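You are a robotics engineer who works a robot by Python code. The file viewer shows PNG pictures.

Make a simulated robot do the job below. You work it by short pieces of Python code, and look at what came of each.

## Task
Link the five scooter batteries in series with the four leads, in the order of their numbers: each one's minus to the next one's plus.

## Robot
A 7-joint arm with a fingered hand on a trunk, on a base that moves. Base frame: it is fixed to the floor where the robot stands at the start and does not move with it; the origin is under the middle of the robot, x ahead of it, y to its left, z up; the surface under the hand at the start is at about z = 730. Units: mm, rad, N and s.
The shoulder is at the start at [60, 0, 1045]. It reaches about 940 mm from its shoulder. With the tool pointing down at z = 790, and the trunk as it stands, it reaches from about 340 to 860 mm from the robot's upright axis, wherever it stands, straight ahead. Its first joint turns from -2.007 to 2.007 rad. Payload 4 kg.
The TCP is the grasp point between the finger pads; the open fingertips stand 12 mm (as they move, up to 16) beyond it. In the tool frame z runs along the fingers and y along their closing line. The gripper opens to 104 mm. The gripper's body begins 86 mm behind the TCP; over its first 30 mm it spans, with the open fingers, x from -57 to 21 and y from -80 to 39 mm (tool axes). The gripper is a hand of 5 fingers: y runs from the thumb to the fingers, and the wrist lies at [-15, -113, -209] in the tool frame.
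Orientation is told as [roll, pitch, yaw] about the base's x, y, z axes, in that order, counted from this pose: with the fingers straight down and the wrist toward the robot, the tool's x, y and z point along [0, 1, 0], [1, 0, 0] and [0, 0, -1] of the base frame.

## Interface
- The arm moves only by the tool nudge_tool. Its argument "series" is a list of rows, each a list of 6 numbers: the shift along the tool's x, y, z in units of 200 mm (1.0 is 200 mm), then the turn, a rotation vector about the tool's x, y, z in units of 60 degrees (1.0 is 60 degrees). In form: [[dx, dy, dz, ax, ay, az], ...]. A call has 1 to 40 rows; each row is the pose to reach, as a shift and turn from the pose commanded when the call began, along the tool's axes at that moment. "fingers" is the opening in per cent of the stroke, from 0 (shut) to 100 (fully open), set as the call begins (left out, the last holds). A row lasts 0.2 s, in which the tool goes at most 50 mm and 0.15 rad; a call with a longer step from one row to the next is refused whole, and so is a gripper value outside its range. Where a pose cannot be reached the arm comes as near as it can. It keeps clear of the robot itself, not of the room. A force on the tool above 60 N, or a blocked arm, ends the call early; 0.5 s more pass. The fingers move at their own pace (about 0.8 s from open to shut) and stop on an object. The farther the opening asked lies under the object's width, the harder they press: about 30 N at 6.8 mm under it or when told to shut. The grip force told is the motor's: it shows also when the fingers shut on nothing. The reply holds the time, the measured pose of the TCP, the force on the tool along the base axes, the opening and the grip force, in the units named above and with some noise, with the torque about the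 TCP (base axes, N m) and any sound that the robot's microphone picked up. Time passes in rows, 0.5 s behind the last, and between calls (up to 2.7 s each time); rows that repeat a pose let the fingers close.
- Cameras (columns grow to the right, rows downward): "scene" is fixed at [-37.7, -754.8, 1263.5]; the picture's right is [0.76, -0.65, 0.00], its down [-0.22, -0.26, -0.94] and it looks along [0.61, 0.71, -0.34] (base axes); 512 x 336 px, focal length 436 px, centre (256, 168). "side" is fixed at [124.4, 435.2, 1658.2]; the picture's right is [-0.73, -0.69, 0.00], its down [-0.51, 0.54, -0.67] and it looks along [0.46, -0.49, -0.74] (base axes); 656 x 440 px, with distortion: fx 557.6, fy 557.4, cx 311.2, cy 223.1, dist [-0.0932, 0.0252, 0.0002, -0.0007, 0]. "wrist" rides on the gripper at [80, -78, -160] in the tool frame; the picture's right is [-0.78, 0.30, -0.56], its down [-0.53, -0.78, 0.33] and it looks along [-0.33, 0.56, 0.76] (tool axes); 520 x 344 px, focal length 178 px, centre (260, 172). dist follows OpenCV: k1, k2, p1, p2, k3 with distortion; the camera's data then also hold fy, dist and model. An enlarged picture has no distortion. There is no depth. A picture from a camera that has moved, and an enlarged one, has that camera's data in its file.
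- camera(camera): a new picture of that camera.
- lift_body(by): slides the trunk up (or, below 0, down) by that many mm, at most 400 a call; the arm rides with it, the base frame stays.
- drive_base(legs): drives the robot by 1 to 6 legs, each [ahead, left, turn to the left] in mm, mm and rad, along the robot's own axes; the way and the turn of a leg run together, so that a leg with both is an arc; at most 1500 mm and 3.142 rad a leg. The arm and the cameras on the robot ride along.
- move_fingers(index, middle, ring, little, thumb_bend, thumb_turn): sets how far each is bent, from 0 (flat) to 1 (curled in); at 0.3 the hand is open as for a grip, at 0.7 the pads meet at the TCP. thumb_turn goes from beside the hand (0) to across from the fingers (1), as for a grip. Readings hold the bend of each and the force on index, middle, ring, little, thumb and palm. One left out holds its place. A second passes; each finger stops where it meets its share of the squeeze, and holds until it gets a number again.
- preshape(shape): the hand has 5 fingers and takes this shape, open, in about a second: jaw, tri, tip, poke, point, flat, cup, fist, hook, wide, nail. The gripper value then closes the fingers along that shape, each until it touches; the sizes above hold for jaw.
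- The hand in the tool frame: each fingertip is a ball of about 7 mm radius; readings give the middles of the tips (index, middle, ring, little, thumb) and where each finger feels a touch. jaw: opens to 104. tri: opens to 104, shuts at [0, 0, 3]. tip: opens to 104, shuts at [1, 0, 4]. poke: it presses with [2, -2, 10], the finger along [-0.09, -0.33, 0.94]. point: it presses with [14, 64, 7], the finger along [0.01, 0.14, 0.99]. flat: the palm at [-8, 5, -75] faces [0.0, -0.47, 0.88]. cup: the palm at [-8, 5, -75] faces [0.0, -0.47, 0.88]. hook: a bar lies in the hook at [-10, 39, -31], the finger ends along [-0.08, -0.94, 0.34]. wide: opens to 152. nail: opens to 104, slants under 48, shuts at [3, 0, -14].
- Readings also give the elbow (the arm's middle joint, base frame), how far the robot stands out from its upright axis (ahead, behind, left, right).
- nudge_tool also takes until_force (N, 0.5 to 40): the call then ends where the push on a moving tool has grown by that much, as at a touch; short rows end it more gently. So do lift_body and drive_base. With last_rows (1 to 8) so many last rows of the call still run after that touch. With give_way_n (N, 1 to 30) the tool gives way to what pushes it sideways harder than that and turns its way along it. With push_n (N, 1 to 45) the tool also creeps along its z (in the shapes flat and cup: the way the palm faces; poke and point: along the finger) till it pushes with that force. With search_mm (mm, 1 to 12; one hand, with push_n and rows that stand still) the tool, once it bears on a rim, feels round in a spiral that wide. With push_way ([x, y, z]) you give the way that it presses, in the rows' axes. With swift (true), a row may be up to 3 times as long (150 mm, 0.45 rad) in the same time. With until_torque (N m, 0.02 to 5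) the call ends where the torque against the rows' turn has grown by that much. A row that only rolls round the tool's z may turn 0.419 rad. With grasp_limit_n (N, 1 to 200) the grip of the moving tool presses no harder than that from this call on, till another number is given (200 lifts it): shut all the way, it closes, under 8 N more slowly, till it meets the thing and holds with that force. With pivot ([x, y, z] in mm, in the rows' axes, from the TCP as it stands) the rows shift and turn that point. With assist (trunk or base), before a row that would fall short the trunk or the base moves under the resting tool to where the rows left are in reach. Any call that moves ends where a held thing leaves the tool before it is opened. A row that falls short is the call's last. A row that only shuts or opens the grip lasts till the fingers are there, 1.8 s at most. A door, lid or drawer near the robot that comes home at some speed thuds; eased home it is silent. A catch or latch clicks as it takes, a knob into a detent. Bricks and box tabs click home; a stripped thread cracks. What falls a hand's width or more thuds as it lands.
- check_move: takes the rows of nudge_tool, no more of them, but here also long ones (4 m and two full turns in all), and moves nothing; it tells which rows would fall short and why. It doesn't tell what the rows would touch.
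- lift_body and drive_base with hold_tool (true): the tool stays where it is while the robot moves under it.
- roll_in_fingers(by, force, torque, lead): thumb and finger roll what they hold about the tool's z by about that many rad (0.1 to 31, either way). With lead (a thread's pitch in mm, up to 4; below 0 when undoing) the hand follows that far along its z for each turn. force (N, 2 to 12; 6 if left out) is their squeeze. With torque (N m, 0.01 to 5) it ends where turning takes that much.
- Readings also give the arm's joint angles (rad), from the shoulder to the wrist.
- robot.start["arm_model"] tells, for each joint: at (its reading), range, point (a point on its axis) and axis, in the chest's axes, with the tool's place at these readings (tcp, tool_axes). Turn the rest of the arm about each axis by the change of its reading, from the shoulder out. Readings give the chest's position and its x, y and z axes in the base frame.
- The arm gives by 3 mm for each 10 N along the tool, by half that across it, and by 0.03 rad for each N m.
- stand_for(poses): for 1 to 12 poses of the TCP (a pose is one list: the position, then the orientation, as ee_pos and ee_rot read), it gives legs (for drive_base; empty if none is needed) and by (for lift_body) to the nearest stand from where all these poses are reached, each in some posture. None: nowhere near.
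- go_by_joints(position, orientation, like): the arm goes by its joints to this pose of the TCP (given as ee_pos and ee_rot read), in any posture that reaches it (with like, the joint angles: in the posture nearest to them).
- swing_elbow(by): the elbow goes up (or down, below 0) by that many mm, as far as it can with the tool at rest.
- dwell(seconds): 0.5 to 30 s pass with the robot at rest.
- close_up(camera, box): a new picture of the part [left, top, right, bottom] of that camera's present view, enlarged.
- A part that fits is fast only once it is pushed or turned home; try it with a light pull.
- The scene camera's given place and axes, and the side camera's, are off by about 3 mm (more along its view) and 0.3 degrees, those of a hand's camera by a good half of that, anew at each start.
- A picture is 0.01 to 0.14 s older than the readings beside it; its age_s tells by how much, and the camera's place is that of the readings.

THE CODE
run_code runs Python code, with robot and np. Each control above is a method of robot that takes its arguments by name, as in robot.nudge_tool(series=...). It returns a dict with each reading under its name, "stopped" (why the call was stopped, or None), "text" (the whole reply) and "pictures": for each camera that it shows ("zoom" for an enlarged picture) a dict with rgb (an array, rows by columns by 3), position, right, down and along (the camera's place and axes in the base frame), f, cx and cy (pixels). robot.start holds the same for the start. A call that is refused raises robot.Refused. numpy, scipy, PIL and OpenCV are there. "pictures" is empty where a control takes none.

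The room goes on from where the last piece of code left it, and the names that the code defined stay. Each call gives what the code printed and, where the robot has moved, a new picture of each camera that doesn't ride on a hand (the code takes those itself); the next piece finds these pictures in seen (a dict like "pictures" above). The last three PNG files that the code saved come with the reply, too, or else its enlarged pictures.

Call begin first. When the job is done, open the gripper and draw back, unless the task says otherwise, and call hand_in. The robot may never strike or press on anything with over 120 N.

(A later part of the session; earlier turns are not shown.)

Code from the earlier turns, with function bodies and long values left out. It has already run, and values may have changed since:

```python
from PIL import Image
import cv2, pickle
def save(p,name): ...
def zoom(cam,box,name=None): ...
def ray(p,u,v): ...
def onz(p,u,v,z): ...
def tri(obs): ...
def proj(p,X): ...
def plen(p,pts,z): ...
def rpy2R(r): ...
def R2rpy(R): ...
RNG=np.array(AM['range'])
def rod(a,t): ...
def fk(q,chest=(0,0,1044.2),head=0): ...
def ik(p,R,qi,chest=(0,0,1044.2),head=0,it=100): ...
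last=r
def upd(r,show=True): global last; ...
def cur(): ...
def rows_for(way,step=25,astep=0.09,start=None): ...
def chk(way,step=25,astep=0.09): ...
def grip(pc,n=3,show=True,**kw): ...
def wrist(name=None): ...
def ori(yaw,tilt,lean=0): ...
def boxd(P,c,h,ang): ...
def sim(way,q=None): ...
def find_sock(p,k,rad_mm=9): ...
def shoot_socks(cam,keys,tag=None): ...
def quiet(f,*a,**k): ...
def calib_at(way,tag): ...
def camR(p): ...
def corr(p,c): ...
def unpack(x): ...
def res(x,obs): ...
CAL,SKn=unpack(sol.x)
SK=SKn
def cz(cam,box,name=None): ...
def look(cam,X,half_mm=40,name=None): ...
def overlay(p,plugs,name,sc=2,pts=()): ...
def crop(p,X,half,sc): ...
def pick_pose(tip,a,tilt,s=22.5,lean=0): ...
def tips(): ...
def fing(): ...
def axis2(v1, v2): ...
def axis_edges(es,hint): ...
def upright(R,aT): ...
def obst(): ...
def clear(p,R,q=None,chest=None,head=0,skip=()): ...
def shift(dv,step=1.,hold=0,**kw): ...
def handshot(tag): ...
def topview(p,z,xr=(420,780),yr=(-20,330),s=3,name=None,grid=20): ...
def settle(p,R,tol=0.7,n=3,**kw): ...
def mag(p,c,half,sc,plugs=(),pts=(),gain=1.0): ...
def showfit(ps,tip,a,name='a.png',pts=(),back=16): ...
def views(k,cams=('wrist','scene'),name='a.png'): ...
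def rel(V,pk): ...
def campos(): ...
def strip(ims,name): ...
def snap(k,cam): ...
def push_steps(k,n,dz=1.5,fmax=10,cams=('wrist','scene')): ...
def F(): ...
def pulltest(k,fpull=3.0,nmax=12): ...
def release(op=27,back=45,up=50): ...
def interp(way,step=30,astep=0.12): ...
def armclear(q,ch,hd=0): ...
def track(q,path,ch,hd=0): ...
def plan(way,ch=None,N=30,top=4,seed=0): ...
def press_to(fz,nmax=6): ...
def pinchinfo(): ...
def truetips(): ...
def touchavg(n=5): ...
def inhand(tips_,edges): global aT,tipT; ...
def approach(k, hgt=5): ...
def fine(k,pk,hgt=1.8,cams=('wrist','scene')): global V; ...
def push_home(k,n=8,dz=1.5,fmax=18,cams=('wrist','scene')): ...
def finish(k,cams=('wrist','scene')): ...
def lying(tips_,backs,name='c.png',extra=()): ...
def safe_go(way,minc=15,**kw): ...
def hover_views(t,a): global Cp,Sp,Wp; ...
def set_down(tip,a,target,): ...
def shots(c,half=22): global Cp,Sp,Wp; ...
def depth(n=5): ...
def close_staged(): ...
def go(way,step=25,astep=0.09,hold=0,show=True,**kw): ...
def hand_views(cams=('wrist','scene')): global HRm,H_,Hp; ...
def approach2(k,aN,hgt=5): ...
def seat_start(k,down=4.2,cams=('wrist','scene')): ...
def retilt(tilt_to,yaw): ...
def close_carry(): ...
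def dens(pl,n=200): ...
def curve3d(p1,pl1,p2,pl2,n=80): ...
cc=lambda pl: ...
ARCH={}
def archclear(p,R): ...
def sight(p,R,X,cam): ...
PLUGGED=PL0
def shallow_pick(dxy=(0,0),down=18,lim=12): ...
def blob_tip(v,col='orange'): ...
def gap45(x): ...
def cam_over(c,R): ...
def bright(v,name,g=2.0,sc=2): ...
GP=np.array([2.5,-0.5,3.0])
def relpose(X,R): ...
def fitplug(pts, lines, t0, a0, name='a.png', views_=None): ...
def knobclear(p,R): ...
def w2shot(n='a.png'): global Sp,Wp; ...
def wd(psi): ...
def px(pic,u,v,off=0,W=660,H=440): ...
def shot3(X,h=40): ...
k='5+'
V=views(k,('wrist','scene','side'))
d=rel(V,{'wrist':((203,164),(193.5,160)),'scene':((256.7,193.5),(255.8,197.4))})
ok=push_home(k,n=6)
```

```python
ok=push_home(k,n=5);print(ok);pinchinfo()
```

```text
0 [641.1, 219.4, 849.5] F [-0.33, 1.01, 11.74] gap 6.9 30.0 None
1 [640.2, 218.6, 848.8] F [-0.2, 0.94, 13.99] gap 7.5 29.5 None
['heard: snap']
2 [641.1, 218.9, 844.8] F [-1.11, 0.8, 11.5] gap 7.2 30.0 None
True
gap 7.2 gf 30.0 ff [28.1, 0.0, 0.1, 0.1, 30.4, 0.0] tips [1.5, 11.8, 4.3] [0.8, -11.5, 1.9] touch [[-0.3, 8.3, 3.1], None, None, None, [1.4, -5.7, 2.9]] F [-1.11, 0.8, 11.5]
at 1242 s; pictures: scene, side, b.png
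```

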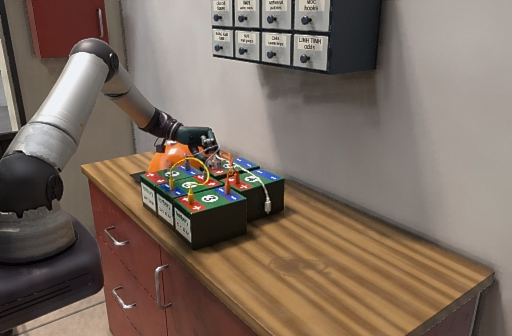

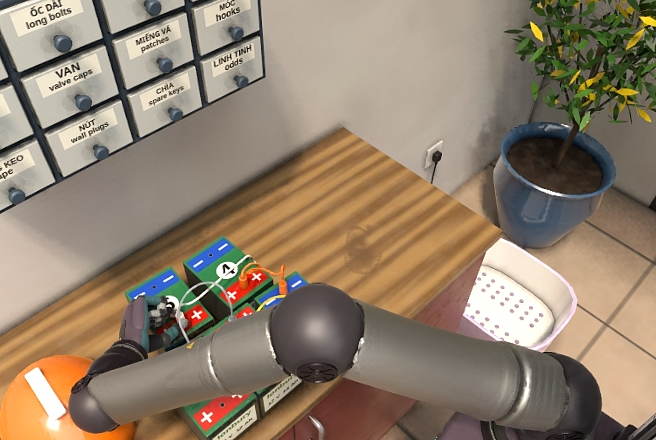

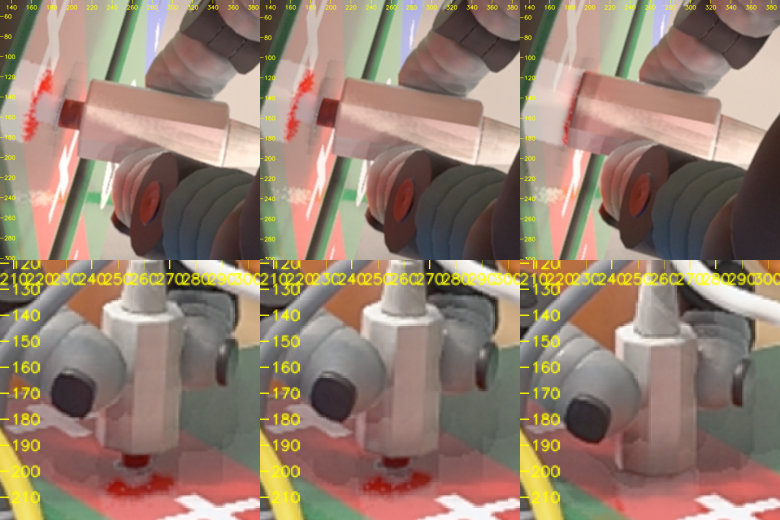

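```python
finish(k); pinchinfo()
```

```text
[-2.17, 0.81, 13.42]
[-2.04, 0.92, 14.78]
pull log [np.float64(15.2), np.float64(9.6), np.float64(6.0), np.float64(0.2), np.float64(-2.1), np.float64(-5.3)] [638.9, 219.1, 848.2]
rest [-1.35  1.83 -2.57]
gap 7.3 gf 29.9 ff [26.2, 0.1, 0.0, 0.1, 28.2, 0.1] tips [0.8, 10.5, 4.2] [0.7, -12.4, 3.4] touch [[1.0, 7.8, 3.8], None, None, None, [0.7, -6.7, 2.6]] F [-1.35, 1.83, -2.57]
at 1254 s; pictures: scene, side, a.png
```

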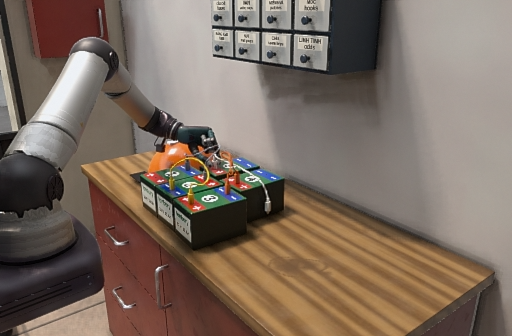

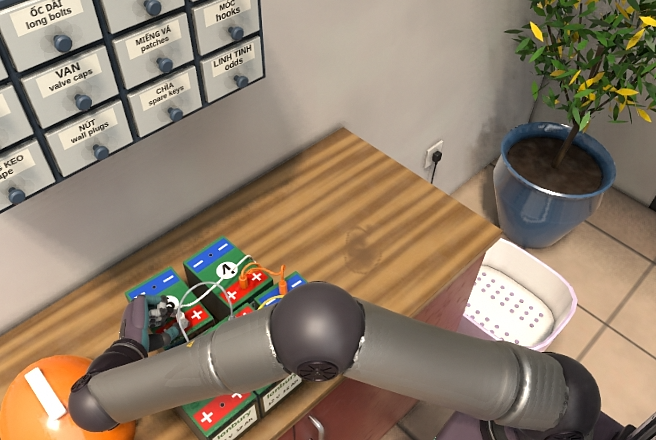

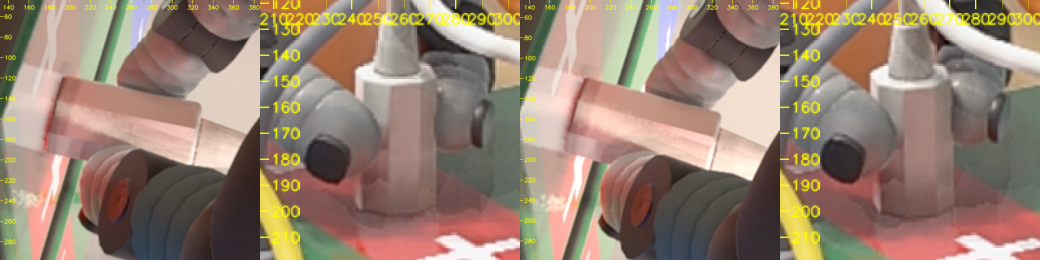

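```python
p,R=cur()
way=[(p+[0,0,4],R),(p+[0,0,4]-R[:,2]*24,R),(p+[30,0,8]-R[:,2]*26,R),(p+[50,0,50]-R[:,2]*26,R),(np.array([690,225,950.]),ori(-8,-40))]
for w_,R_ in way: print(w_.round(0),clear(w_,R_),archclear(w_,R_),knobclear(w_,R_) if 'knobclear' in globals() else '')
print(ARCH['gray'][::4].round(0))
sim(way)
```

```text
[639. 219. 852.] (9.3, 'plug1-') {'gray': 12, 'yellow': 131, 'orange': 120} 208
[641. 240. 864.] (14.9, 'helmet') {'gray': 18, 'yellow': 139, 'orange': 138} 196
[671. 241. 869.] (4.4, 'helmet') {'gray': 36, 'yellow': 163, 'orange': 145} 179
[691. 241. 911.] (37.7, 'helmet') {'gray': 46, 'yellow': 175, 'orange': 150} 133
[690. 225. 950.] (64.4, 'cab') {'gray': 56, 'yellow': 171, 'orange': 141} 84
[[572. 254. 869.]
 [567. 252. 878.]
 [571. 247. 877.]
 [581. 243. 876.]
 [589. 240. 876.]
 [598. 237. 878.]
 [607. 233. 882.]
 [614. 229. 885.]
 [620. 224. 889.]
 [626. 217. 894.]
 [632. 209. 899.]
 [634. 199. 903.]
 [634. 189. 907.]
 [630. 179. 911.]
 [624. 171. 914.]
 [619. 161. 911.]
 [611. 154. 909.]
 [601. 149. 906.]
 [592. 148. 900.]
 [584. 148. 896.]
 [579. 151. 891.]
 [573. 154. 884.]
 [570. 157. 876.]
 [567. 160. 866.]]
sim: clear (4.4, 'helmet') err 0.0001 q [-0.59  0.88  0.1   0.94 -1.01  1.38  0.79]
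at 1254 s; pictures: none, as the robot has not moved
```

```python
grip(22,n=4,show=False);pinchinfo()
p,R=cur()
way=[(p+[0,0,3],R),(p+[0,0,3]-R[:,2]*24,R),(p+[18,0,19]-R[:,2]*26,R),(p+[50,0,50]-R[:,2]*26,R),(np.array([685,225,950.]),ori(-8,-45))]
for w_,R_ in way: print(w_.round(0),clear(w_,R_),archclear(w_,R_))
go(way,step=6,until_force=4)
PLUGGED.append('5+')
A=look('scene',[680,100,810],120);B=look('wrist',[660,150,830],120)
Image.fromarray(np.hstack([cv2.resize(A['rgb'],(900,590),interpolation=cv2.INTER_CUBIC),cv2.resize(B['rgb'],(890,590),interpolation=cv2.INTER_CUBIC)])).save('a.png')
```

```text
gap 23.5 gf 0.0 ff [0.1, 0.0, 0.1, 0.0, 0.2, 0.0] tips [-0.2, 18.9, 4.5] [0.2, -19.7, 2.1] touch None F [-0.25, 0.28, -0.37]
[639. 219. 851.] (8.7, 'plug1-') {'gray': 12, 'yellow': 131, 'orange': 120}
[641. 239. 864.] (15.0, 'helmet') {'gray': 17, 'yellow': 139, 'orange': 138}
[659. 241. 881.] (20.2, 'helmet') {'gray': 22, 'yellow': 150, 'orange': 140}
[691. 241. 912.] (38.5, 'helmet') {'gray': 45, 'yellow': 175, 'orange': 150}
[685. 225. 950.] (68.8, 'cab') {'gray': 53, 'yellow': 167, 'orange': 138}
t 1262.3 pos [685.2, 223.3, 949.3] rot [-0.786, -0.001, -0.145] F [0.2, -0.3, 0.5] gap 23.5 gf 0.0 stop None
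at 1262 s; pictures: scene, side, a.png
```

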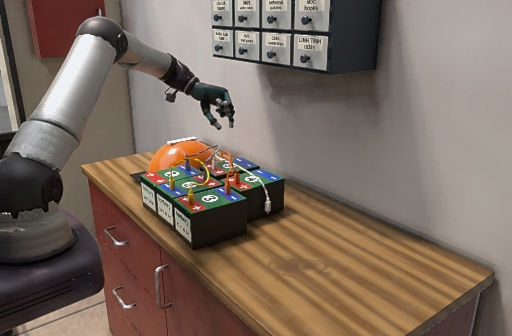

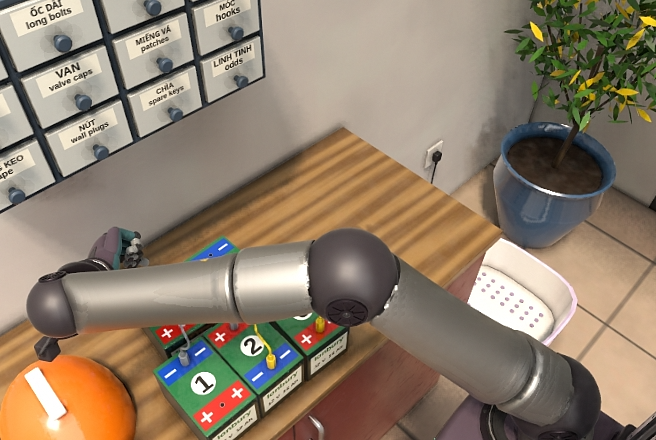

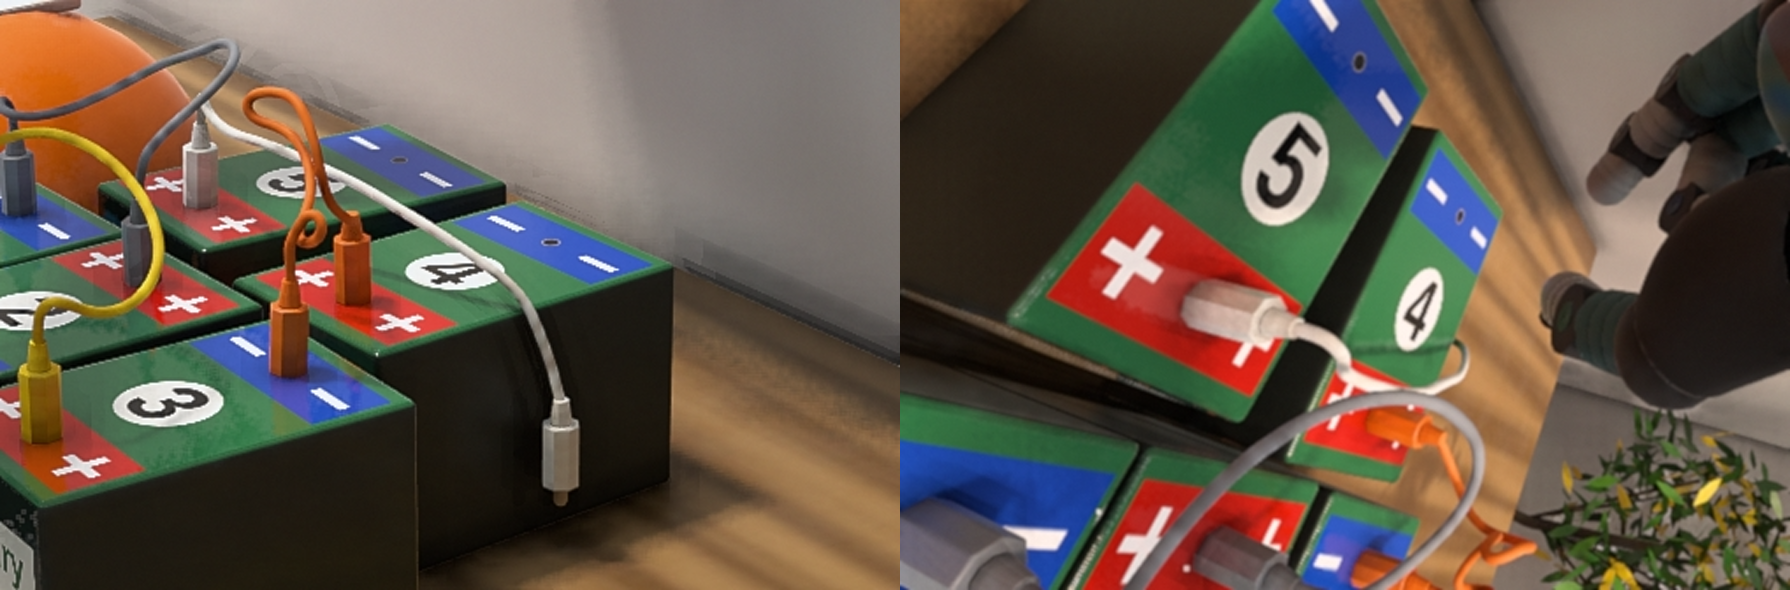

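```python
sc=A['rgb'].shape[1]/900
for nm,(u,v) in {'tip':(561,506),'front':(561,488),'rear':(560,424),'relief':(559,399),'edge':(527,300)}.items():
    o,d=ray(A,u*sc,v*sc)
    print(nm,[ (o+d*(y-o[1])/d[1]).round(1).tolist() for y in (35,25,15)])
O=obst();print({k_:v for k_,v in O.items() if k_.startswith('bat')})
W2=np.array([662,24,780.])
for chy in (-100,-150,-220):
  for chz in (983,1044):
    for psi in (165,180):
        Rp=ori(psi,-55);Rq=ori(150,-55)
        way=[(W2-Rp[:,2]*80+[0,0,40],Rp),(W2-Rp@GP,Rp),(W2+[10,-20,100],Rp),(SK['4-']+[0,0,50],Rq),(SK['4-']+[0,0,12],Rq)]
        print('---',chy,chz,psi);o_=plan(way,ch=[46,chy,chz],N=10,top=2)
```

```text
tip [[682.9, 35.0, 739.2], [673.8, 25.0, 745.8], [664.6, 15.0, 752.4]]
front [[682.8, 35.0, 747.2], [673.7, 25.0, 753.7], [664.5, 15.0, 760.2]]
rear [[681.9, 35.0, 775.4], [672.8, 25.0, 781.6], [663.7, 15.0, 787.7]]
relief [[681.3, 35.0, 786.4], [672.2, 25.0, 792.5], [663.1, 15.0, 798.5]]
edge [[664.1, 35.0, 833.1], [655.2, 25.0, 838.6], [646.3, 15.0, 844.0]]
{'bat1': ((np.float64(526.6039487759757), np.float64(262.3609161946235), 779.3), (76, 50, 49.0), np.float64(-0.05759191751161043)), 'bat2': ((np.float64(520.3182159991871), np.float64(161.78796587250014), 779.3), (76, 50, 49.0), np.float64(3.080815628641631)), 'bat3': ((np.float64(509.3842401034708), np.float64(55.05732398030245), 779.3), (76, 50, 49.0), np.float64(-0.1114699874747069)), 'bat4': ((np.float64(671.2327611076192), np.float64(86.83371534002305), 779.3), (76, 50, 49.0), np.float64(-0.03847266094321737)), 'bat5': ((np.float64(688.928665603331), np.float64(210.8437140815626), 779.3), (76, 50, 49.0), np.float64(-0.12463351607716878))}
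--- -100 983 165
current posture True 15 / 15 margin 0.03 clear 50 jump 0.09 [ 0.29  1.24  0.68  0.88 -2.7  -1.38  0.08]
2 margin 0.19 clear 62 jump 0.09 [ 0.68  1.65  1.77  0.96 -0.64  1.81 -2.73] [ 0.45  1.67  1.74  0.88 -0.68  1.43 -2.59]
3 margin 0.15 clear 62 jump 0.09 [ 0.66  1.72  1.91  0.96 -0.76  1.86 -2.68] [ 0.44  1.73  1.88  0.88 -0.83  1.48 -2.54]
--- -100 983 180
--- -100 1044 165
current posture True 15 / 15 margin 0.03 clear 46 jump 0.08 [ 0.27  1.34  0.64  0.85 -2.69 -1.34  0.  ]
5 margin 0.13 clear 62 jump 0.09 [ 0.66  1.8   1.86  0.95 -0.83  1.83 -2.77] [ 0.43  1.83  1.86  0.85 -0.87  1.45 -2.63]
6 margin 0.13 clear 62 jump 0.09 [ 0.66  1.8   1.86  0.95 -0.82  1.83 -2.77] [ 0.43  1.82  1.86  0.85 -0.87  1.45 -2.63]
--- -100 1044 180
--- -150 983 165
current posture True 15 / 15 margin 0.03 clear 51 jump 0.08 [ 0.22  1.25  0.71  0.87 -2.71 -1.31  0.13]
3 margin 0.25 clear 62 jump 0.08 [ 0.6   1.71  1.88  1.01 -0.74  1.76 -2.63] [ 0.36  1.72  1.85  0.88 -0.81  1.4  -2.52]
5 margin 0.23 clear 62 jump 0.08 [ 0.6   1.73  1.91  1.01 -0.77  1.77 -2.62] [ 0.36  1.73  1.89  0.88 -0.84  1.41 -2.51]
--- -150 983 180
--- -150 1044 165
current posture True 15 / 15 margin 0.03 clear 47 jump 0.08 [ 0.2   1.35  0.67  0.85 -2.7  -1.27  0.05]
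6 margin 0.17 clear 62 jump 0.08 [ 0.61  1.8   1.85  1.   -0.81  1.74 -2.71] [ 0.35  1.82  1.85  0.85 -0.86  1.38 -2.6 ]
3 margin 0.16 clear 62 jump 0.08 [ 0.61  1.79  1.82  1.   -0.79  1.73 -2.73] [ 0.35  1.8   1.82  0.85 -0.83  1.37 -2.61]
--- -150 1044 180
--- -220 983 165
current posture True 15 / 15 margin 0.03 clear 54 jump 0.08 [ 0.11  1.28  0.75  0.82 -2.73 -1.23  0.2 ]
6 margin 0.32 clear 62 jump 0.08 [ 0.5   1.73  1.9   1.04 -0.78  1.66 -2.56] [ 0.22  1.72  1.88  0.82 -0.85  1.33 -2.48]
3 margin 0.3 clear 62 jump 0.08 [ 0.51  1.69  1.84  1.04 -0.72  1.64 -2.59] [ 0.23  1.69  1.81  0.82 -0.78  1.31 -2.5 ]
--- -220 983 180
--- -220 1044 165
current posture True 15 / 15 margin 0.03 clear 49 jump 0.07 [ 0.09  1.38  0.71  0.79 -2.72 -1.2   0.12]
6 margin 0.21 clear 62 jump 0.08 [ 0.51  1.8   1.83  1.03 -0.8   1.62 -2.66] [ 0.22  1.8   1.83  0.79 -0.85  1.3  -2.57]
3 margin 0.2 clear 62 jump 0.08 [ 0.51  1.78  1.78  1.03 -0.76  1.6  -2.68] [ 0.22  1.78  1.79  0.79 -0.8   1.28 -2.59]
--- -220 1044 180
at 1262 s; pictures: none, as the robot has not moved
```

```python
print(RNG.round(2).tolist())
print([l for l in last['text'].split('\n') if 'stand' in l.lower()])
S=corr(seen['side'],CAL['side'])
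for uv in ((478,310),(500,240),(560,345)):
    print([onz(S,*uv,z).round(0).tolist() for z in (0,200,400)])
way=[(np.array([640,200,1000.]),ori(0,-30)),(np.array([520,60,1020.]),ori(10,-15))]
safe_go(way,step=22)
print(last['joint angles'],last['chest position'])
```

```text
[[-1.95, 1.95], [-0.31, 2.71], [-2.57, 2.57], [0.03, 2.65], [-2.86, 2.86], [-2.01, 2.01], [-3.0, 3.0]]
['stands out: [691.0, 276.0, 438.0, 276.0]']
[[439.0, -754.0, 0.0], [401.0, -610.0, 200.0], [363.0, -467.0, 400.0]]
[[552.0, -1094.0, 0.0], [500.0, -909.0, 200.0], [448.0, -725.0, 400.0]]
[[153.0, -825.0, -0.0], [149.0, -673.0, 200.0], [146.0, -521.0, 400.0]]
sim: clear (59.2, 'cab') err 0.0001 q [-0.12 -0.08  0.12  1.96 -0.41  0.66  0.24]
t 1265.6 pos [522.0, 61.0, 1019.6] rot [-0.26, -0.005, 0.171] F [0.5, -0.1, 0.3] gap 23.5 gf 0.0 stop None
[-0.162, -0.079, 0.087, 1.958, -0.419, 0.653, 0.25] [45.3, 1.7, 982.4]
at 1266 s; pictures: scene, side
```

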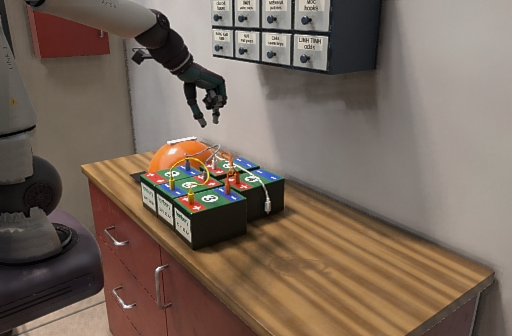

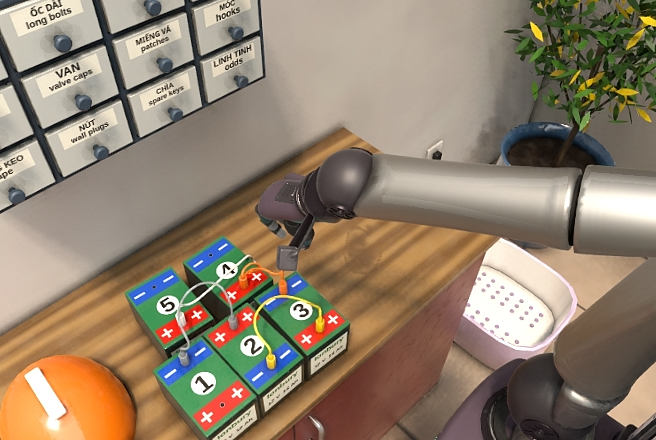

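```python
r=upd(robot.drive_base(legs=[[0,-152,0]]))
print(last['chest position'],last['robot x, y, heading'])
ch=last['chest position']
Rp=ori(165,-55);Rq=ori(150,-55)
W2=np.array([672,25,768.])
start=np.array([600,-120,930.])
way=[(start,ori(165,-45)),(W2-Rp[:,2]*80+[0,0,30],Rp),(W2-Rp@GP,Rp),(W2+[10,-20,100],Rp),(SK['4-']+[0,0,50],Rq),(SK['4-']+[0,0,12],Rq)]
o_=plan(way,N=30,top=6)
for t_ in o_[:3]:
    for q in (t_['qs'][0],t_['qs'][len(t_['qs'])//2],t_['qs'][-1]):
        P_,Q_,ps,_=fk(q,ch,0);print(q,'elbow',ps[3].round(0),'wrist',ps[5].round(0))
```

```text
t 1267.4 pos [520.5, -90.5, 1019.8] rot [-0.26, -0.005, 0.184] F [0.4, -0.1, 0.9] gap 23.5 gf 0.0 stop None
[46.1, -149.3, 982.7] [44.5, -153.3, 0.004]
27 margin 0.14 clear 62 jump 0.12 [ 0.78  1.49  1.78  1.12 -0.58  1.87 -2.53] [ 0.37  1.66  1.73  0.88 -0.68  1.36 -2.56]
2 margin 0.13 clear 62 jump 0.12 [ 0.78  1.5   1.79  1.12 -0.59  1.87 -2.53] [ 0.37  1.67  1.74  0.88 -0.69  1.37 -2.56]
26 margin 0.13 clear 62 jump 0.12 [ 0.8   1.39  1.61  1.12 -0.44  1.82 -2.63] [ 0.38  1.59  1.57  0.88 -0.5   1.32 -2.62]
22 margin 0.16 clear 47 jump 0.11 [ 0.38  0.85  0.28  1.12 -2.63 -1.84 -0.16] [ 0.1   1.18  0.38  0.88 -2.4  -1.38  0.01]
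5 margin 0.09 clear 62 jump 0.12 [ 0.76  1.56  1.9   1.12 -0.68  1.92 -2.47] [ 0.36  1.72  1.85  0.88 -0.81  1.4  -2.52]
3 margin 0.09 clear 62 jump 0.12 [ 0.76  1.56  1.9   1.12 -0.69  1.92 -2.47] [ 0.36  1.72  1.85  0.88 -0.81  1.4  -2.52]
[ 0.78  1.49  1.78  1.12 -0.58  1.87 -2.53] elbow [ 352. -396. 1012.] wrist [ 674. -282. 1089.]
[ 0.44  1.76  1.69  0.84 -0.7   1.63 -2.81] elbow [ 416. -297.  917.] wrist [ 739. -163.  904.]
[ 0.37  1.66  1.73  0.88 -0.68  1.36 -2.56] elbow [ 430. -277.  951.] wrist [ 738. -113.  973.]
[ 0.78  1.5   1.79  1.12 -0.59  1.87 -2.53] elbow [ 353. -396. 1009.] wrist [ 674. -282. 1089.]
[ 0.44  1.77  1.7   0.84 -0.71  1.63 -2.81] elbow [ 416. -297.  915.] wrist [ 739. -163.  904.]
[ 0.37  1.67  1.74  0.88 -0.69  1.37 -2.56] elbow [ 430. -277.  949.] wrist [ 738. -113.  973.]
[ 0.8   1.39  1.61  1.12 -0.44  1.82 -2.63] elbow [ 346. -396. 1047.] wrist [ 674. -282. 1089.]
[ 0.45  1.69  1.53  0.84 -0.54  1.59 -2.87] elbow [ 419. -300.  942.] wrist [ 739. -163.  904.]
[ 0.38  1.59  1.57  0.88 -0.5   1.32 -2.62] elbow [ 430. -279.  977.] wrist [ 738. -113.  973.]
at 1267 s; pictures: scene, side
```

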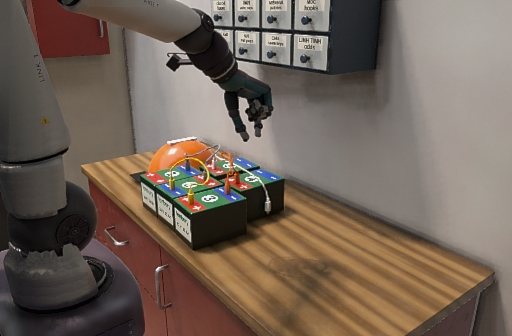

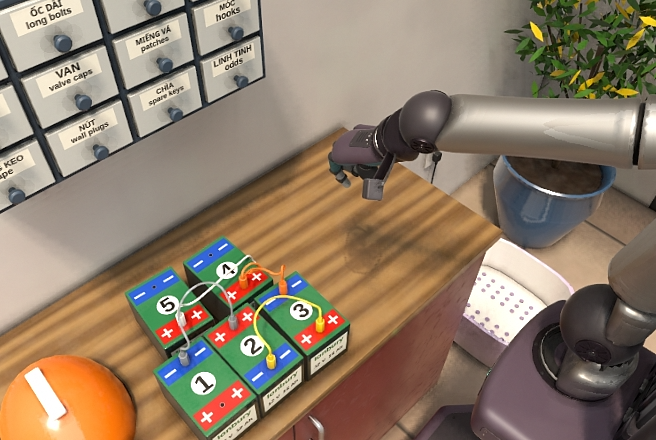

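```python
def armsight(q,X,cam,ch=None):
    ch=last['chest position'] if ch is None else ch
    P_,Q_,ps,_=fk(q,ch,0);o=robot.start['pictures'][cam]['position'];d=(o-X)/np.linalg.norm(o-X)
    pts=np.array([ps[1]+(ps[3]-ps[1])*t for t in np.linspace(0,1,10)]+[ps[3]+(ps[5]-ps[3])*t for t in np.linspace(0,1,10)]);rr=np.r_[np.full(9,62),72,np.linspace(68,42,10)]
    P=pts-X;t=np.clip(P@d,0,None)
    return round(float((np.linalg.norm(P-t[:,None]*d,axis=1)-rr).min())),sight(P_,Q_,X,cam)
for t_ in (o_[0],o_[2],o_[3]):
    qs=t_['qs']
    qp,e=ik(W2-Rp@GP,Rp,qs[len(qs)//2],ch,0)
    print(t_['i'],qp.round(2),'W2 scene',armsight(qp,W2+[0,0,-15],'scene'),'| 4- scene',armsight(qs[-1],SK['4-']+[0,0,2],'scene'),'side',armsight(qs[-1],SK['4-']+[0,0,2],'side'))
p,R=cur()
for nm,way in {'flat':[(p,R),(np.array([540,-110,1000.]),ori(60,-15)),(np.array([560,-120,980.]),ori(120,-25)),(start,ori(165,-45))],
               'tilt':[(p,R),(np.array([540,-110,1000.]),ori(60,-45)),(np.array([560,-120,980.]),ori(120,-50)),(start,ori(165,-45))]}.items():
    print(nm);oo=plan(way,N=0)
```

```text
27 [ 0.44  1.76  1.69  0.84 -0.7   1.63 -2.81] W2 scene (-31, 4) | 4- scene (-12, 7) side (200, -1)
26 [ 0.45  1.69  1.53  0.84 -0.54  1.59 -2.87] W2 scene (-51, 4) | 4- scene (-31, 7) side (200, -1)
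22 [ 0.16  1.3   0.35  0.84 -2.54 -1.6  -0.22] W2 scene (78, 4) | 4- scene (55, 7) side (200, -1)
flat
current posture False 21 / 26 margin 0 clear 165 jump 0.28 [ 0.2   0.55 -0.08  1.43  0.77  1.64 -2.97]
tilt
current posture False 11 / 26 margin 0 clear 273 jump 0.3 [-1.27 -0.28 -1.14  2.21  0.32  0.14 -1.73]
at 1267 s; pictures: none, as the robot has not moved
```

```python
qc=np.array(last['joint angles']);ch=last['chest position']
def jsim(qa,qb,n=12):
    out=[]
    for s in np.linspace(0,1,n):
        q=qa+(qb-qa)*s;P_,Q_,ps,_=fk(q,ch,0);out.append((P_.round(0).tolist(),clear(P_,Q_,q,ch,0)))
    return out
for tgt,Rt in (((590,-170,980.),ori(160,-35)),((600,-200,960.),ori(155,-40))):
    qb,e=ik(np.array(tgt),Rt,[0.38,0.85,0.28,1.12,-2.63,-1.84,-0.16],ch,0);print(qb,e)
    for x in jsim(qc,qb): print(x)
```

```text
[ 0.4   0.75  0.22  1.06 -2.68 -1.95 -0.01] 5.98393499795302e-06
([521.0, -91.0, 1021.0], (156.4, 'cab'))
([598.0, -100.0, 1061.0], (88.3, 'cab'))
([661.0, -95.0, 1102.0], (40.5, 'cab'))
([707.0, -79.0, 1136.0], (5.5, 'cab'))
([736.0, -56.0, 1157.0], (-14.8, 'cab'))
([749.0, -34.0, 1161.0], (-19.7, 'cab'))
([747.0, -18.0, 1146.0], (-17.3, 'cab'))
([732.0, -15.0, 1117.0], (-9.1, 'cab'))
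([707.0, -29.0, 1079.0], (21.7, 'cab'))
([674.0, -62.0, 1038.0], (56.2, 'cab'))
([634.0, -110.0, 1003.0], (91.4, 'cab'))
([590.0, -170.0, 980.0], (135.8, 'cab'))
[ 0.48  0.8   0.22  1.07 -2.62 -1.9  -0.07] 6.899270991007586e-06
([521.0, -91.0, 1021.0], (156.4, 'cab'))
([598.0, -104.0, 1057.0], (88.0, 'cab'))
([661.0, -105.0, 1095.0], (37.9, 'cab'))
([709.0, -96.0, 1126.0], (0.5, 'cab'))
([742.0, -80.0, 1145.0], (-23.9, 'cab'))
([759.0, -64.0, 1147.0], (-33.3, 'cab'))
([761.0, -54.0, 1132.0], (-27.6, 'cab'))
([749.0, -54.0, 1103.0], (-7.8, 'cab'))
([725.0, -68.0, 1065.0], (16.4, 'cab'))
([691.0, -99.0, 1024.0], (53.9, 'cab'))
([648.0, -144.0, 987.0], (110.1, 'cab'))
([600.0, -200.0, 960.0], (173.6, 'cab'))
at 1267 s; pictures: none, as the robot has not moved
```

```python
print({k_:v for k_,v in obst().items() if not k_.startswith('bat')})
res=[]
for pa in ((520,-330,930),(560,-380,920),(480,-380,950),(600,-330,900)):
  for ya,ta in ((10,-15),(40,-30),(70,-30),(-20,0),(90,-15),(110,-20)):
    Ra=ori(ya,ta);tr=track(qc,interp([cur(),(np.array(pa,float),Ra)]),ch)
    if not tr['ok']: continue
    qa=tr['qs'][-1]
    for pb in ((580,-330,930),(560,-400,930),(620,-300,900)):
      for yb,tb in ((150,-40),(130,-35),(110,-50),(120,-60)):
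        Rb=ori(yb,tb);qb,e=ik(np.array(pb,float),Rb,[0.38,0.85,0.28,1.12,-2.63,-1.84,-0.16],ch,0)
        if e>1e-3: continue
        js=jsim(qa,qb,9);c=min(x[1] for x in js);Ps=np.array([x[0] for x in js])
        dev=max(np.linalg.norm(Ps-(np.array(pa)+(np.array(pb)-np.array(pa))*np.linspace(0,1,9)[:,None]),axis=1))
        res.append((c[0]-max(0,dev-170),c,round(dev),Ps[:,2].min(),pa,ya,ta,pb,yb,tb,qa.round(2),qb.round(2)))
res.sort(key=lambda x:-x[0])
for x in res[:8]: print(x)
```

```text
{'table': ((660, 150, 365.15), (255, 660, 365.15), -0.075), 'wall': ((1012, 150, 1000), (100, 2000, 1000), -0.075), 'cab': ((845, 294, 1420), (95, 405, 300), -0.075)}
(np.float64(139.78050172024004), (167.5, 'wall'), 198, np.float64(930.0), (520, -330, 930), -20, 0, (580, -330, 930), 110, -50, array([ 0.21,  0.14, -0.28,  2.01,  0.33,  0.37, -0.4 ]), array([ 0.84,  0.64,  0.14,  1.5 , -2.24, -1.46, -0.13]))
(np.float64(133.1355261718737), (149.6, 'wall'), 186, np.float64(900.0), (520, -330, 930), -20, 0, (620, -300, 900), 110, -50, array([ 0.21,  0.14, -0.28,  2.01,  0.33,  0.37, -0.4 ]), array([ 0.76,  0.72,  0.17,  1.47, -2.22, -1.35, -0.11]))
(np.float64(127.24184537610643), (176.6, 'wall'), 219, np.float64(930.0), (480, -380, 950), -20, 0, (580, -330, 930), 110, -50, array([ 0.16,  0.1 , -0.53,  2.  ,  0.53,  0.49, -0.72]), array([ 0.84,  0.64,  0.14,  1.5 , -2.24, -1.46, -0.13]))
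(np.float64(127.17125778115405), (138.8, 'wall'), 182, np.float64(900.0), (600, -330, 900), -20, 0, (580, -330, 930), 110, -50, array([ 0.33,  0.37, -0.07,  1.81,  0.15,  0.32, -0.16]), array([ 0.84,  0.64,  0.14,  1.5 , -2.24, -1.46, -0.13]))
(126.4, (126.4, 'wall'), 169, np.float64(900.0), (600, -330, 900), -20, 0, (620, -300, 900), 110, -50, array([ 0.33,  0.37, -0.07,  1.81,  0.15,  0.32, -0.16]), array([ 0.76,  0.72,  0.17,  1.47, -2.22, -1.35, -0.11]))
(np.float64(120.09354217637838), (154.5, 'wall'), 204, np.float64(920.0), (560, -380, 920), -20, 0, (580, -330, 930), 110, -50, array([ 0.38,  0.31, -0.19,  1.83,  0.45,  0.4 , -0.55]), array([ 0.84,  0.64,  0.14,  1.5 , -2.24, -1.46, -0.13]))
(np.float64(117.22869595676343), (157.0, 'wall'), 210, np.float64(900.0), (480, -380, 950), -20, 0, (620, -300, 900), 110, -50, array([ 0.16,  0.1 , -0.53,  2.  ,  0.53,  0.49, -0.72]), array([ 0.76,  0.72,  0.17,  1.47, -2.22, -1.35, -0.11]))
(np.float64(114.37864741642713), (154.2, 'wall'), 210, np.float64(930.0), (520, -330, 930), -20, 0, (580, -330, 930), 120, -60, array([ 0.21,  0.14, -0.28,  2.01,  0.33,  0.37, -0.4 ]), array([ 0.9 ,  0.75,  0.2 ,  1.42, -2.25, -1.6 , -0.32]))
at 1267 s; pictures: none, as the robot has not moved
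```

```python
safe_go([(np.array([520,-330,930.]),ori(-20,0))],step=25)
print(last['joint angles'])
qa=np.array(last['joint angles']);qb=np.array([0.76,0.72,0.17,1.47,-2.22,-1.35,-0.11]);ch=last['chest position']
js=jsim(qa,qb,9);print(js)
assert min(x[1][0] for x in js)>100
rp=R2rpy(ori(110,-50));print(rp, np.abs(rpy2R(rp)-ori(110,-50)).max())
r=upd(robot.go_by_joints(position=[620,-300,900],orientation=[float(x) for x in rp],like=qb.tolist()))
print(last['joint angles'],last['chest position'])
```

```text
sim: clear (161.9, 'cab') err 0.0001 q [ 0.21  0.14 -0.28  2.01  0.33  0.37 -0.4 ]
t 1270.1 pos [519.0, -329.9, 931.1] rot [0.003, 0.0, -0.352] F [0.8, 0.7, -0.4] gap 23.5 gf 0.1 stop None
[0.234, 0.134, -0.264, 2.012, 0.321, 0.375, -0.391]
[([518.0, -332.0, 931.0], (206.0, 'table')), ([553.0, -398.0, 948.0], (222.8, 'table')), ([600.0, -437.0, 976.0], (234.2, 'wall')), ([649.0, -444.0, 999.0], (194.5, 'wall')), ([690.0, -424.0, 1010.0], (162.0, 'wall')), ([712.0, -387.0, 1001.0], (151.1, 'wall')), ([708.0, -346.0, 975.0], (166.7, 'wall')), ([675.0, -315.0, 938.0], (203.4, 'table')), ([618.0, -303.0, 899.0], (166.0, 'table'))]
[-0.87 -0.    1.92] 1.6653345369377348e-16
t 1275.2 pos [620.7, -299.7, 901.0] rot [-0.87, -0.004, 1.916] F [1.4, 0.1, -0.4] gap 23.5 gf 0.1 stop None
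[0.777, 0.716, 0.199, 1.478, -2.225, -1.337, -0.103] [46.5, -151.9, 983.1]
at 1275 s; pictures: scene, side
```

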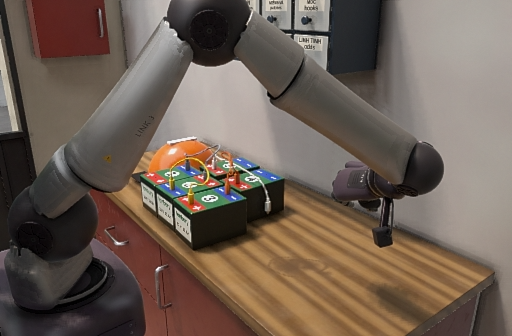

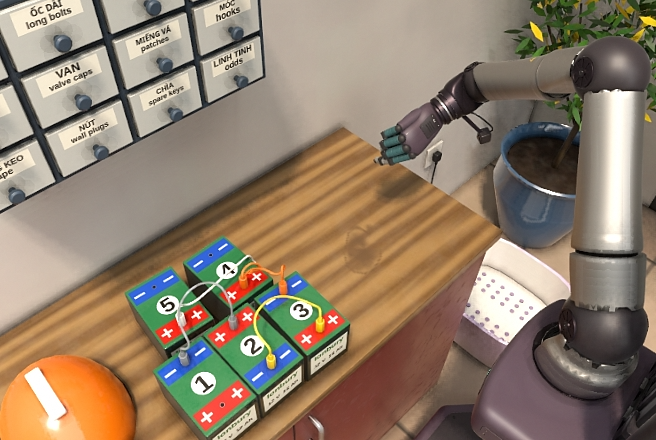

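```python
Rp=ori(168,-55)
pre=W2-Rp[:,2]*60+[0,-10,-5]
way=[(np.array([650,-170,870.]),ori(145,-55)),(np.array([660,-80,830.]),ori(163,-55)),(pre,Rp)]
print(pre);chk(way)
safe_go(way,step=18,until_force=5)
print(last['joint angles'],last['chest position'])
Wp=look('wrist',W2+[0,0,5],50);Cp=look('scene',W2+[0,0,5],50)
Image.fromarray(np.hstack([cv2.resize(Wp['rgb'],None,fx=2,fy=2,interpolation=cv2.INTER_CUBIC)[:672],cv2.resize(Cp['rgb'],None,fx=2,fy=2,interpolation=cv2.INTER_CUBIC)])).save('a.png')
```

```text
[661.78 -33.08 797.41]
every row is in reach
fingertips at the last pose, as now bent (base frame): [[643.0, -26.0, 793.0], [657.0, -68.0, 831.0], [661.0, -66.0, 849.0], [663.0, -64.0, 860.0], [680.0, -35.0, 794.0]]
sim: clear (54.6, 'bat3') err 0.0001 q [ 0.24  1.26  0.34  0.84 -2.59 -1.73 -0.25]
t 1287.5 pos [660.1, -33.0, 795.4] rot [-0.956, 0.002, 2.934] F [-0.2, 0.4, 0.0] gap 23.5 gf 0.1 stop None
[0.239, 1.244, 0.33, 0.859, -2.587, -1.723, -0.265] [45.7, -149.9, 981.3]
at 1287 s; pictures: scene, side
```

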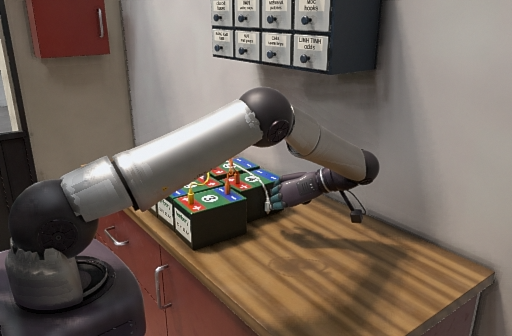

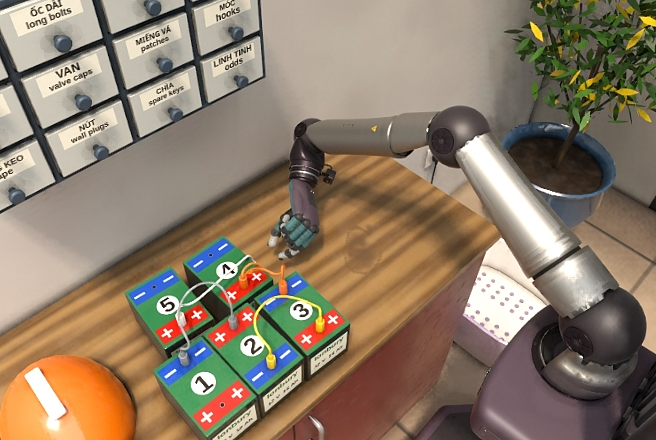

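```python
t0=np.array([673,25,746.]);a0=np.array([0,0,-1.])
Wp=look('wrist',W2+[0,0,5],40);Cp=look('scene',W2+[0,0,5],40)
showfit([Wp,Cp],t0,a0,'a.png',back=22)
Image.fromarray(cv2.resize(robot.camera(camera='wrist')['pictures']['wrist']['rgb'],None,fx=2,fy=2,interpolation=cv2.INTER_CUBIC)).save('b.png')
```

```text
at 1287 s; pictures: a.png, b.png
```

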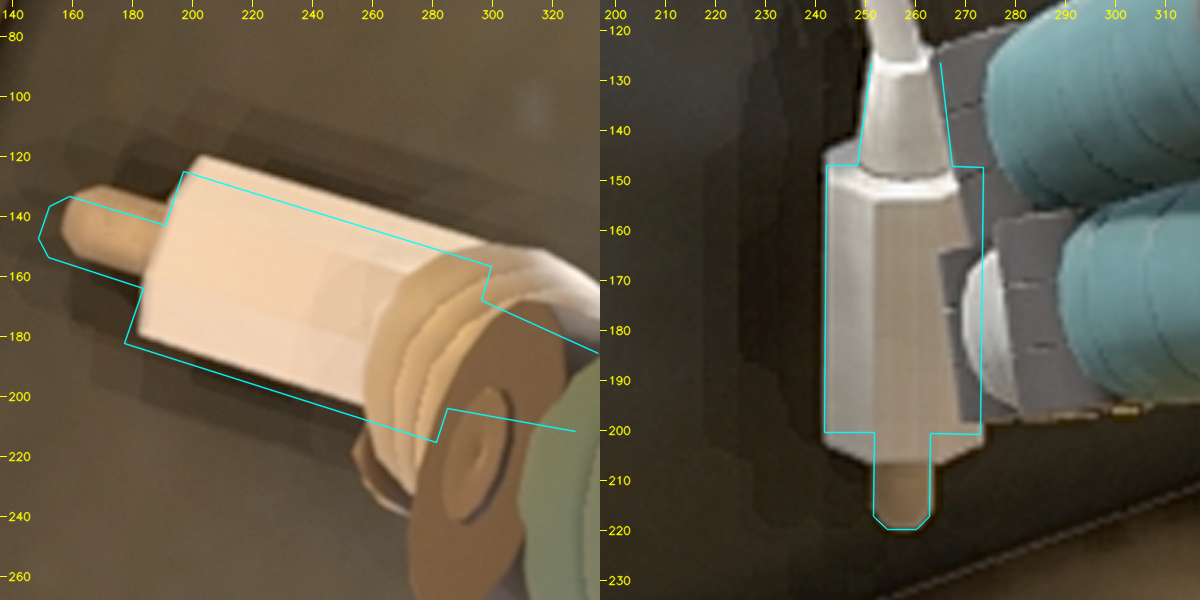

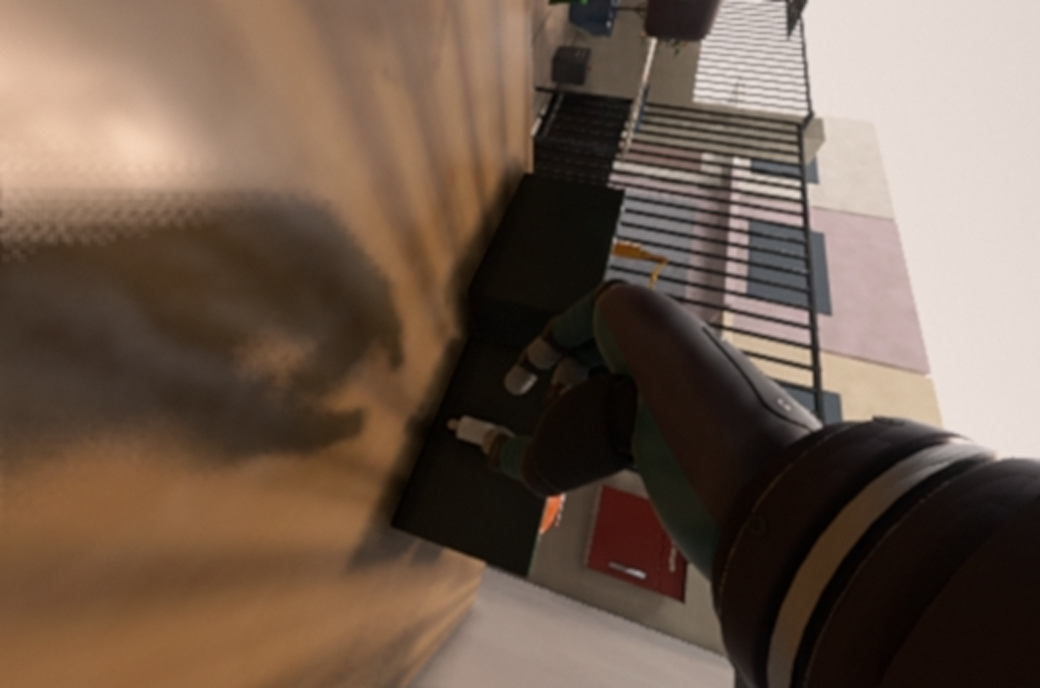

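```python
pts=[(Wp,156.5,140,0),(Cp,257.3,220,0),(Cp,257,126.5,45.5)]
lines=[(Wp,(204,119.5),(298,149)),(Wp,(182,179),(257,202))]
t,a=fitplug(pts,lines,t0,a0,'a.png',[Wp,Cp])
c4,h4,y4=obst()['bat4'];n4=np.array([np.sin(y4),-np.cos(y4),0]);
def offwall(X): return (np.array(X)-c4)@n4-50
print('off wall',offwall(t),offwall(t-35*a),n4)
print(truetips(),[proj(Wp,x) for x in truetips()],[proj(Cp,x) for x in truetips()])
```

```text
tip [672.08  24.04 746.88] a [ 0.   -0.01 -1.  ] res [-0.2 -0.2 -0.6  0.   0.1  0.3  0.2  0.1  0.3  0.5 -0.4]
off wall 12.712332072097666 12.455464668339566 [-0.04 -1.    0.  ]
[array([643.48, -24.12, 791.89]), array([679.23, -33.89, 793.02])] [array([358.01,  14.86]), array([300.01, 183.68])] [array([284.51, 180.43]), array([361.98, 161.99])]
at 1287 s; pictures: a.png
```

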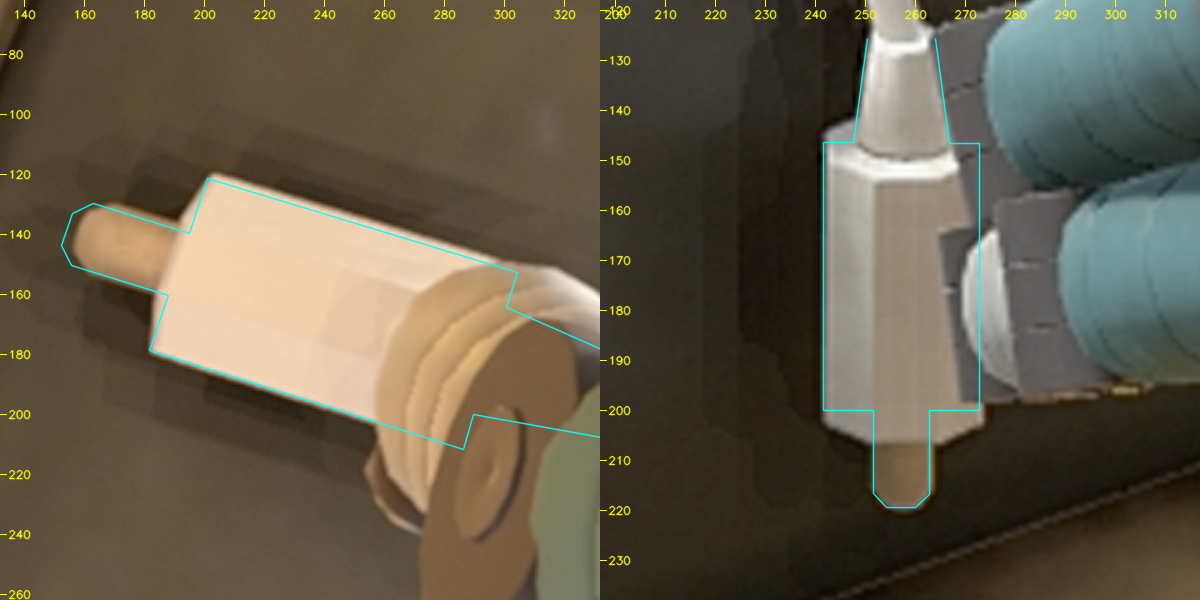

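```python
for psi in (178,175,172):
    Rp=ori(psi,-55);pk=t-23.5*a-Rp@GP
    q,e=ik(pk,Rp,np.array(last['joint angles']),last['chest position'],last['robot x, y, heading'][2])
    tips=[pk+Rp@np.array(x) for x in ([0.5,14.5,5.8],[0.3,-15,4.8])]
    print(psi,pk.round(1),q.round(2),round(e,4),clear(pk,Rp),[round(offwall(x)-7,1) for x in tips])
Rp=ori(176,-55);pk=t-23.5*a-Rp@GP
hd=np.array([Rp[0,2],Rp[1,2],0]);hd/=np.linalg.norm(hd)
chk([(pk-hd*16,Rp),(pk,Rp),(pk+[0,-10,60],Rp)])
```

```text
178 [671.5  23.2 774.1] [ 0.08  1.45  0.35  0.5  -2.63 -1.9  -0.22] 0.0 (17.7, 'bat4') [np.float64(2.2), np.float64(2.8)]
175 [671.4  23.2 774.1] [ 0.1   1.41  0.35  0.59 -2.61 -1.83 -0.22] 0.0001 (16.5, 'bat4') [np.float64(1.4), np.float64(3.5)]
172 [671.4  23.3 774.1] [ 0.12  1.37  0.35  0.67 -2.59 -1.76 -0.21] 0.0 (15.2, 'bat4') [np.float64(0.6), np.float64(4.3)]
every row is in reach
fingertips at the last pose, as now bent (base frame): [[653.0, 17.0, 832.0], [673.0, -22.0, 870.0], [676.0, -19.0, 887.0], [678.0, -17.0, 899.0], [691.0, 14.0, 833.0]]
at 1287 s; pictures: scene, side
```

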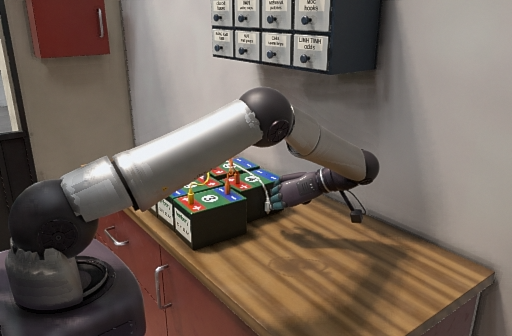

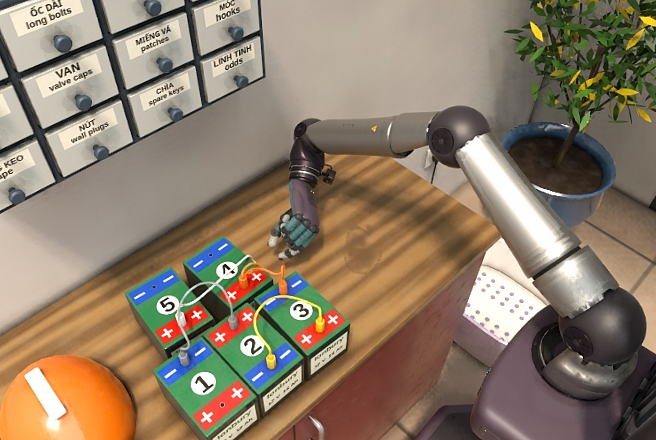

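```python
Rp=ori(175.5,-55);pk=t-23.5*a-Rp@GP
hd=np.array([Rp[0,2],Rp[1,2],0]);hd/=np.linalg.norm(hd)
go([(pk-hd*30,Rp),(pk-hd*14,Rp)],step=5,astep=0.05,hold=3,until_force=3)
print(last['joint angles'],last['chest position']);pinchinfo()
def pv(name='a.png',h=30):
    global Wp,Cp
    Wp=look('wrist',t-22*a,h);Cp=look('scene',t-22*a,h)
    showfit([Wp,Cp],t,a,name,pts=truetips(),back=22)
    p,R=cur();print('plug in tool',R.T@(t-23.5*a-p),'tips',truetips())
pv()
```

```text
t 1291.0 pos [670.2, 9.1, 775.5] rot [-0.962, 0.002, 3.067] F [0.1, -0.4, -0.1] gap 23.5 gf 0.0 stop None
[0.103, 1.389, 0.281, 0.602, -2.567, -1.855, -0.257] [45.8, -149.7, 980.8]
gap 23.5 gf 0.0 ff [0.0, 0.0, 0.0, 0.1, 0.0, 0.0] tips [-0.2, 18.9, 4.5] [0.2, -19.7, 2.1] touch None F [-0.02, 0.05, -0.1]
plug in tool [-4.49 -0.65 15.41] tips [array([652.55,  15.72, 772.03]), array([689.28,  10.77, 773.14])]
at 1291 s; pictures: scene, side, a.png
```

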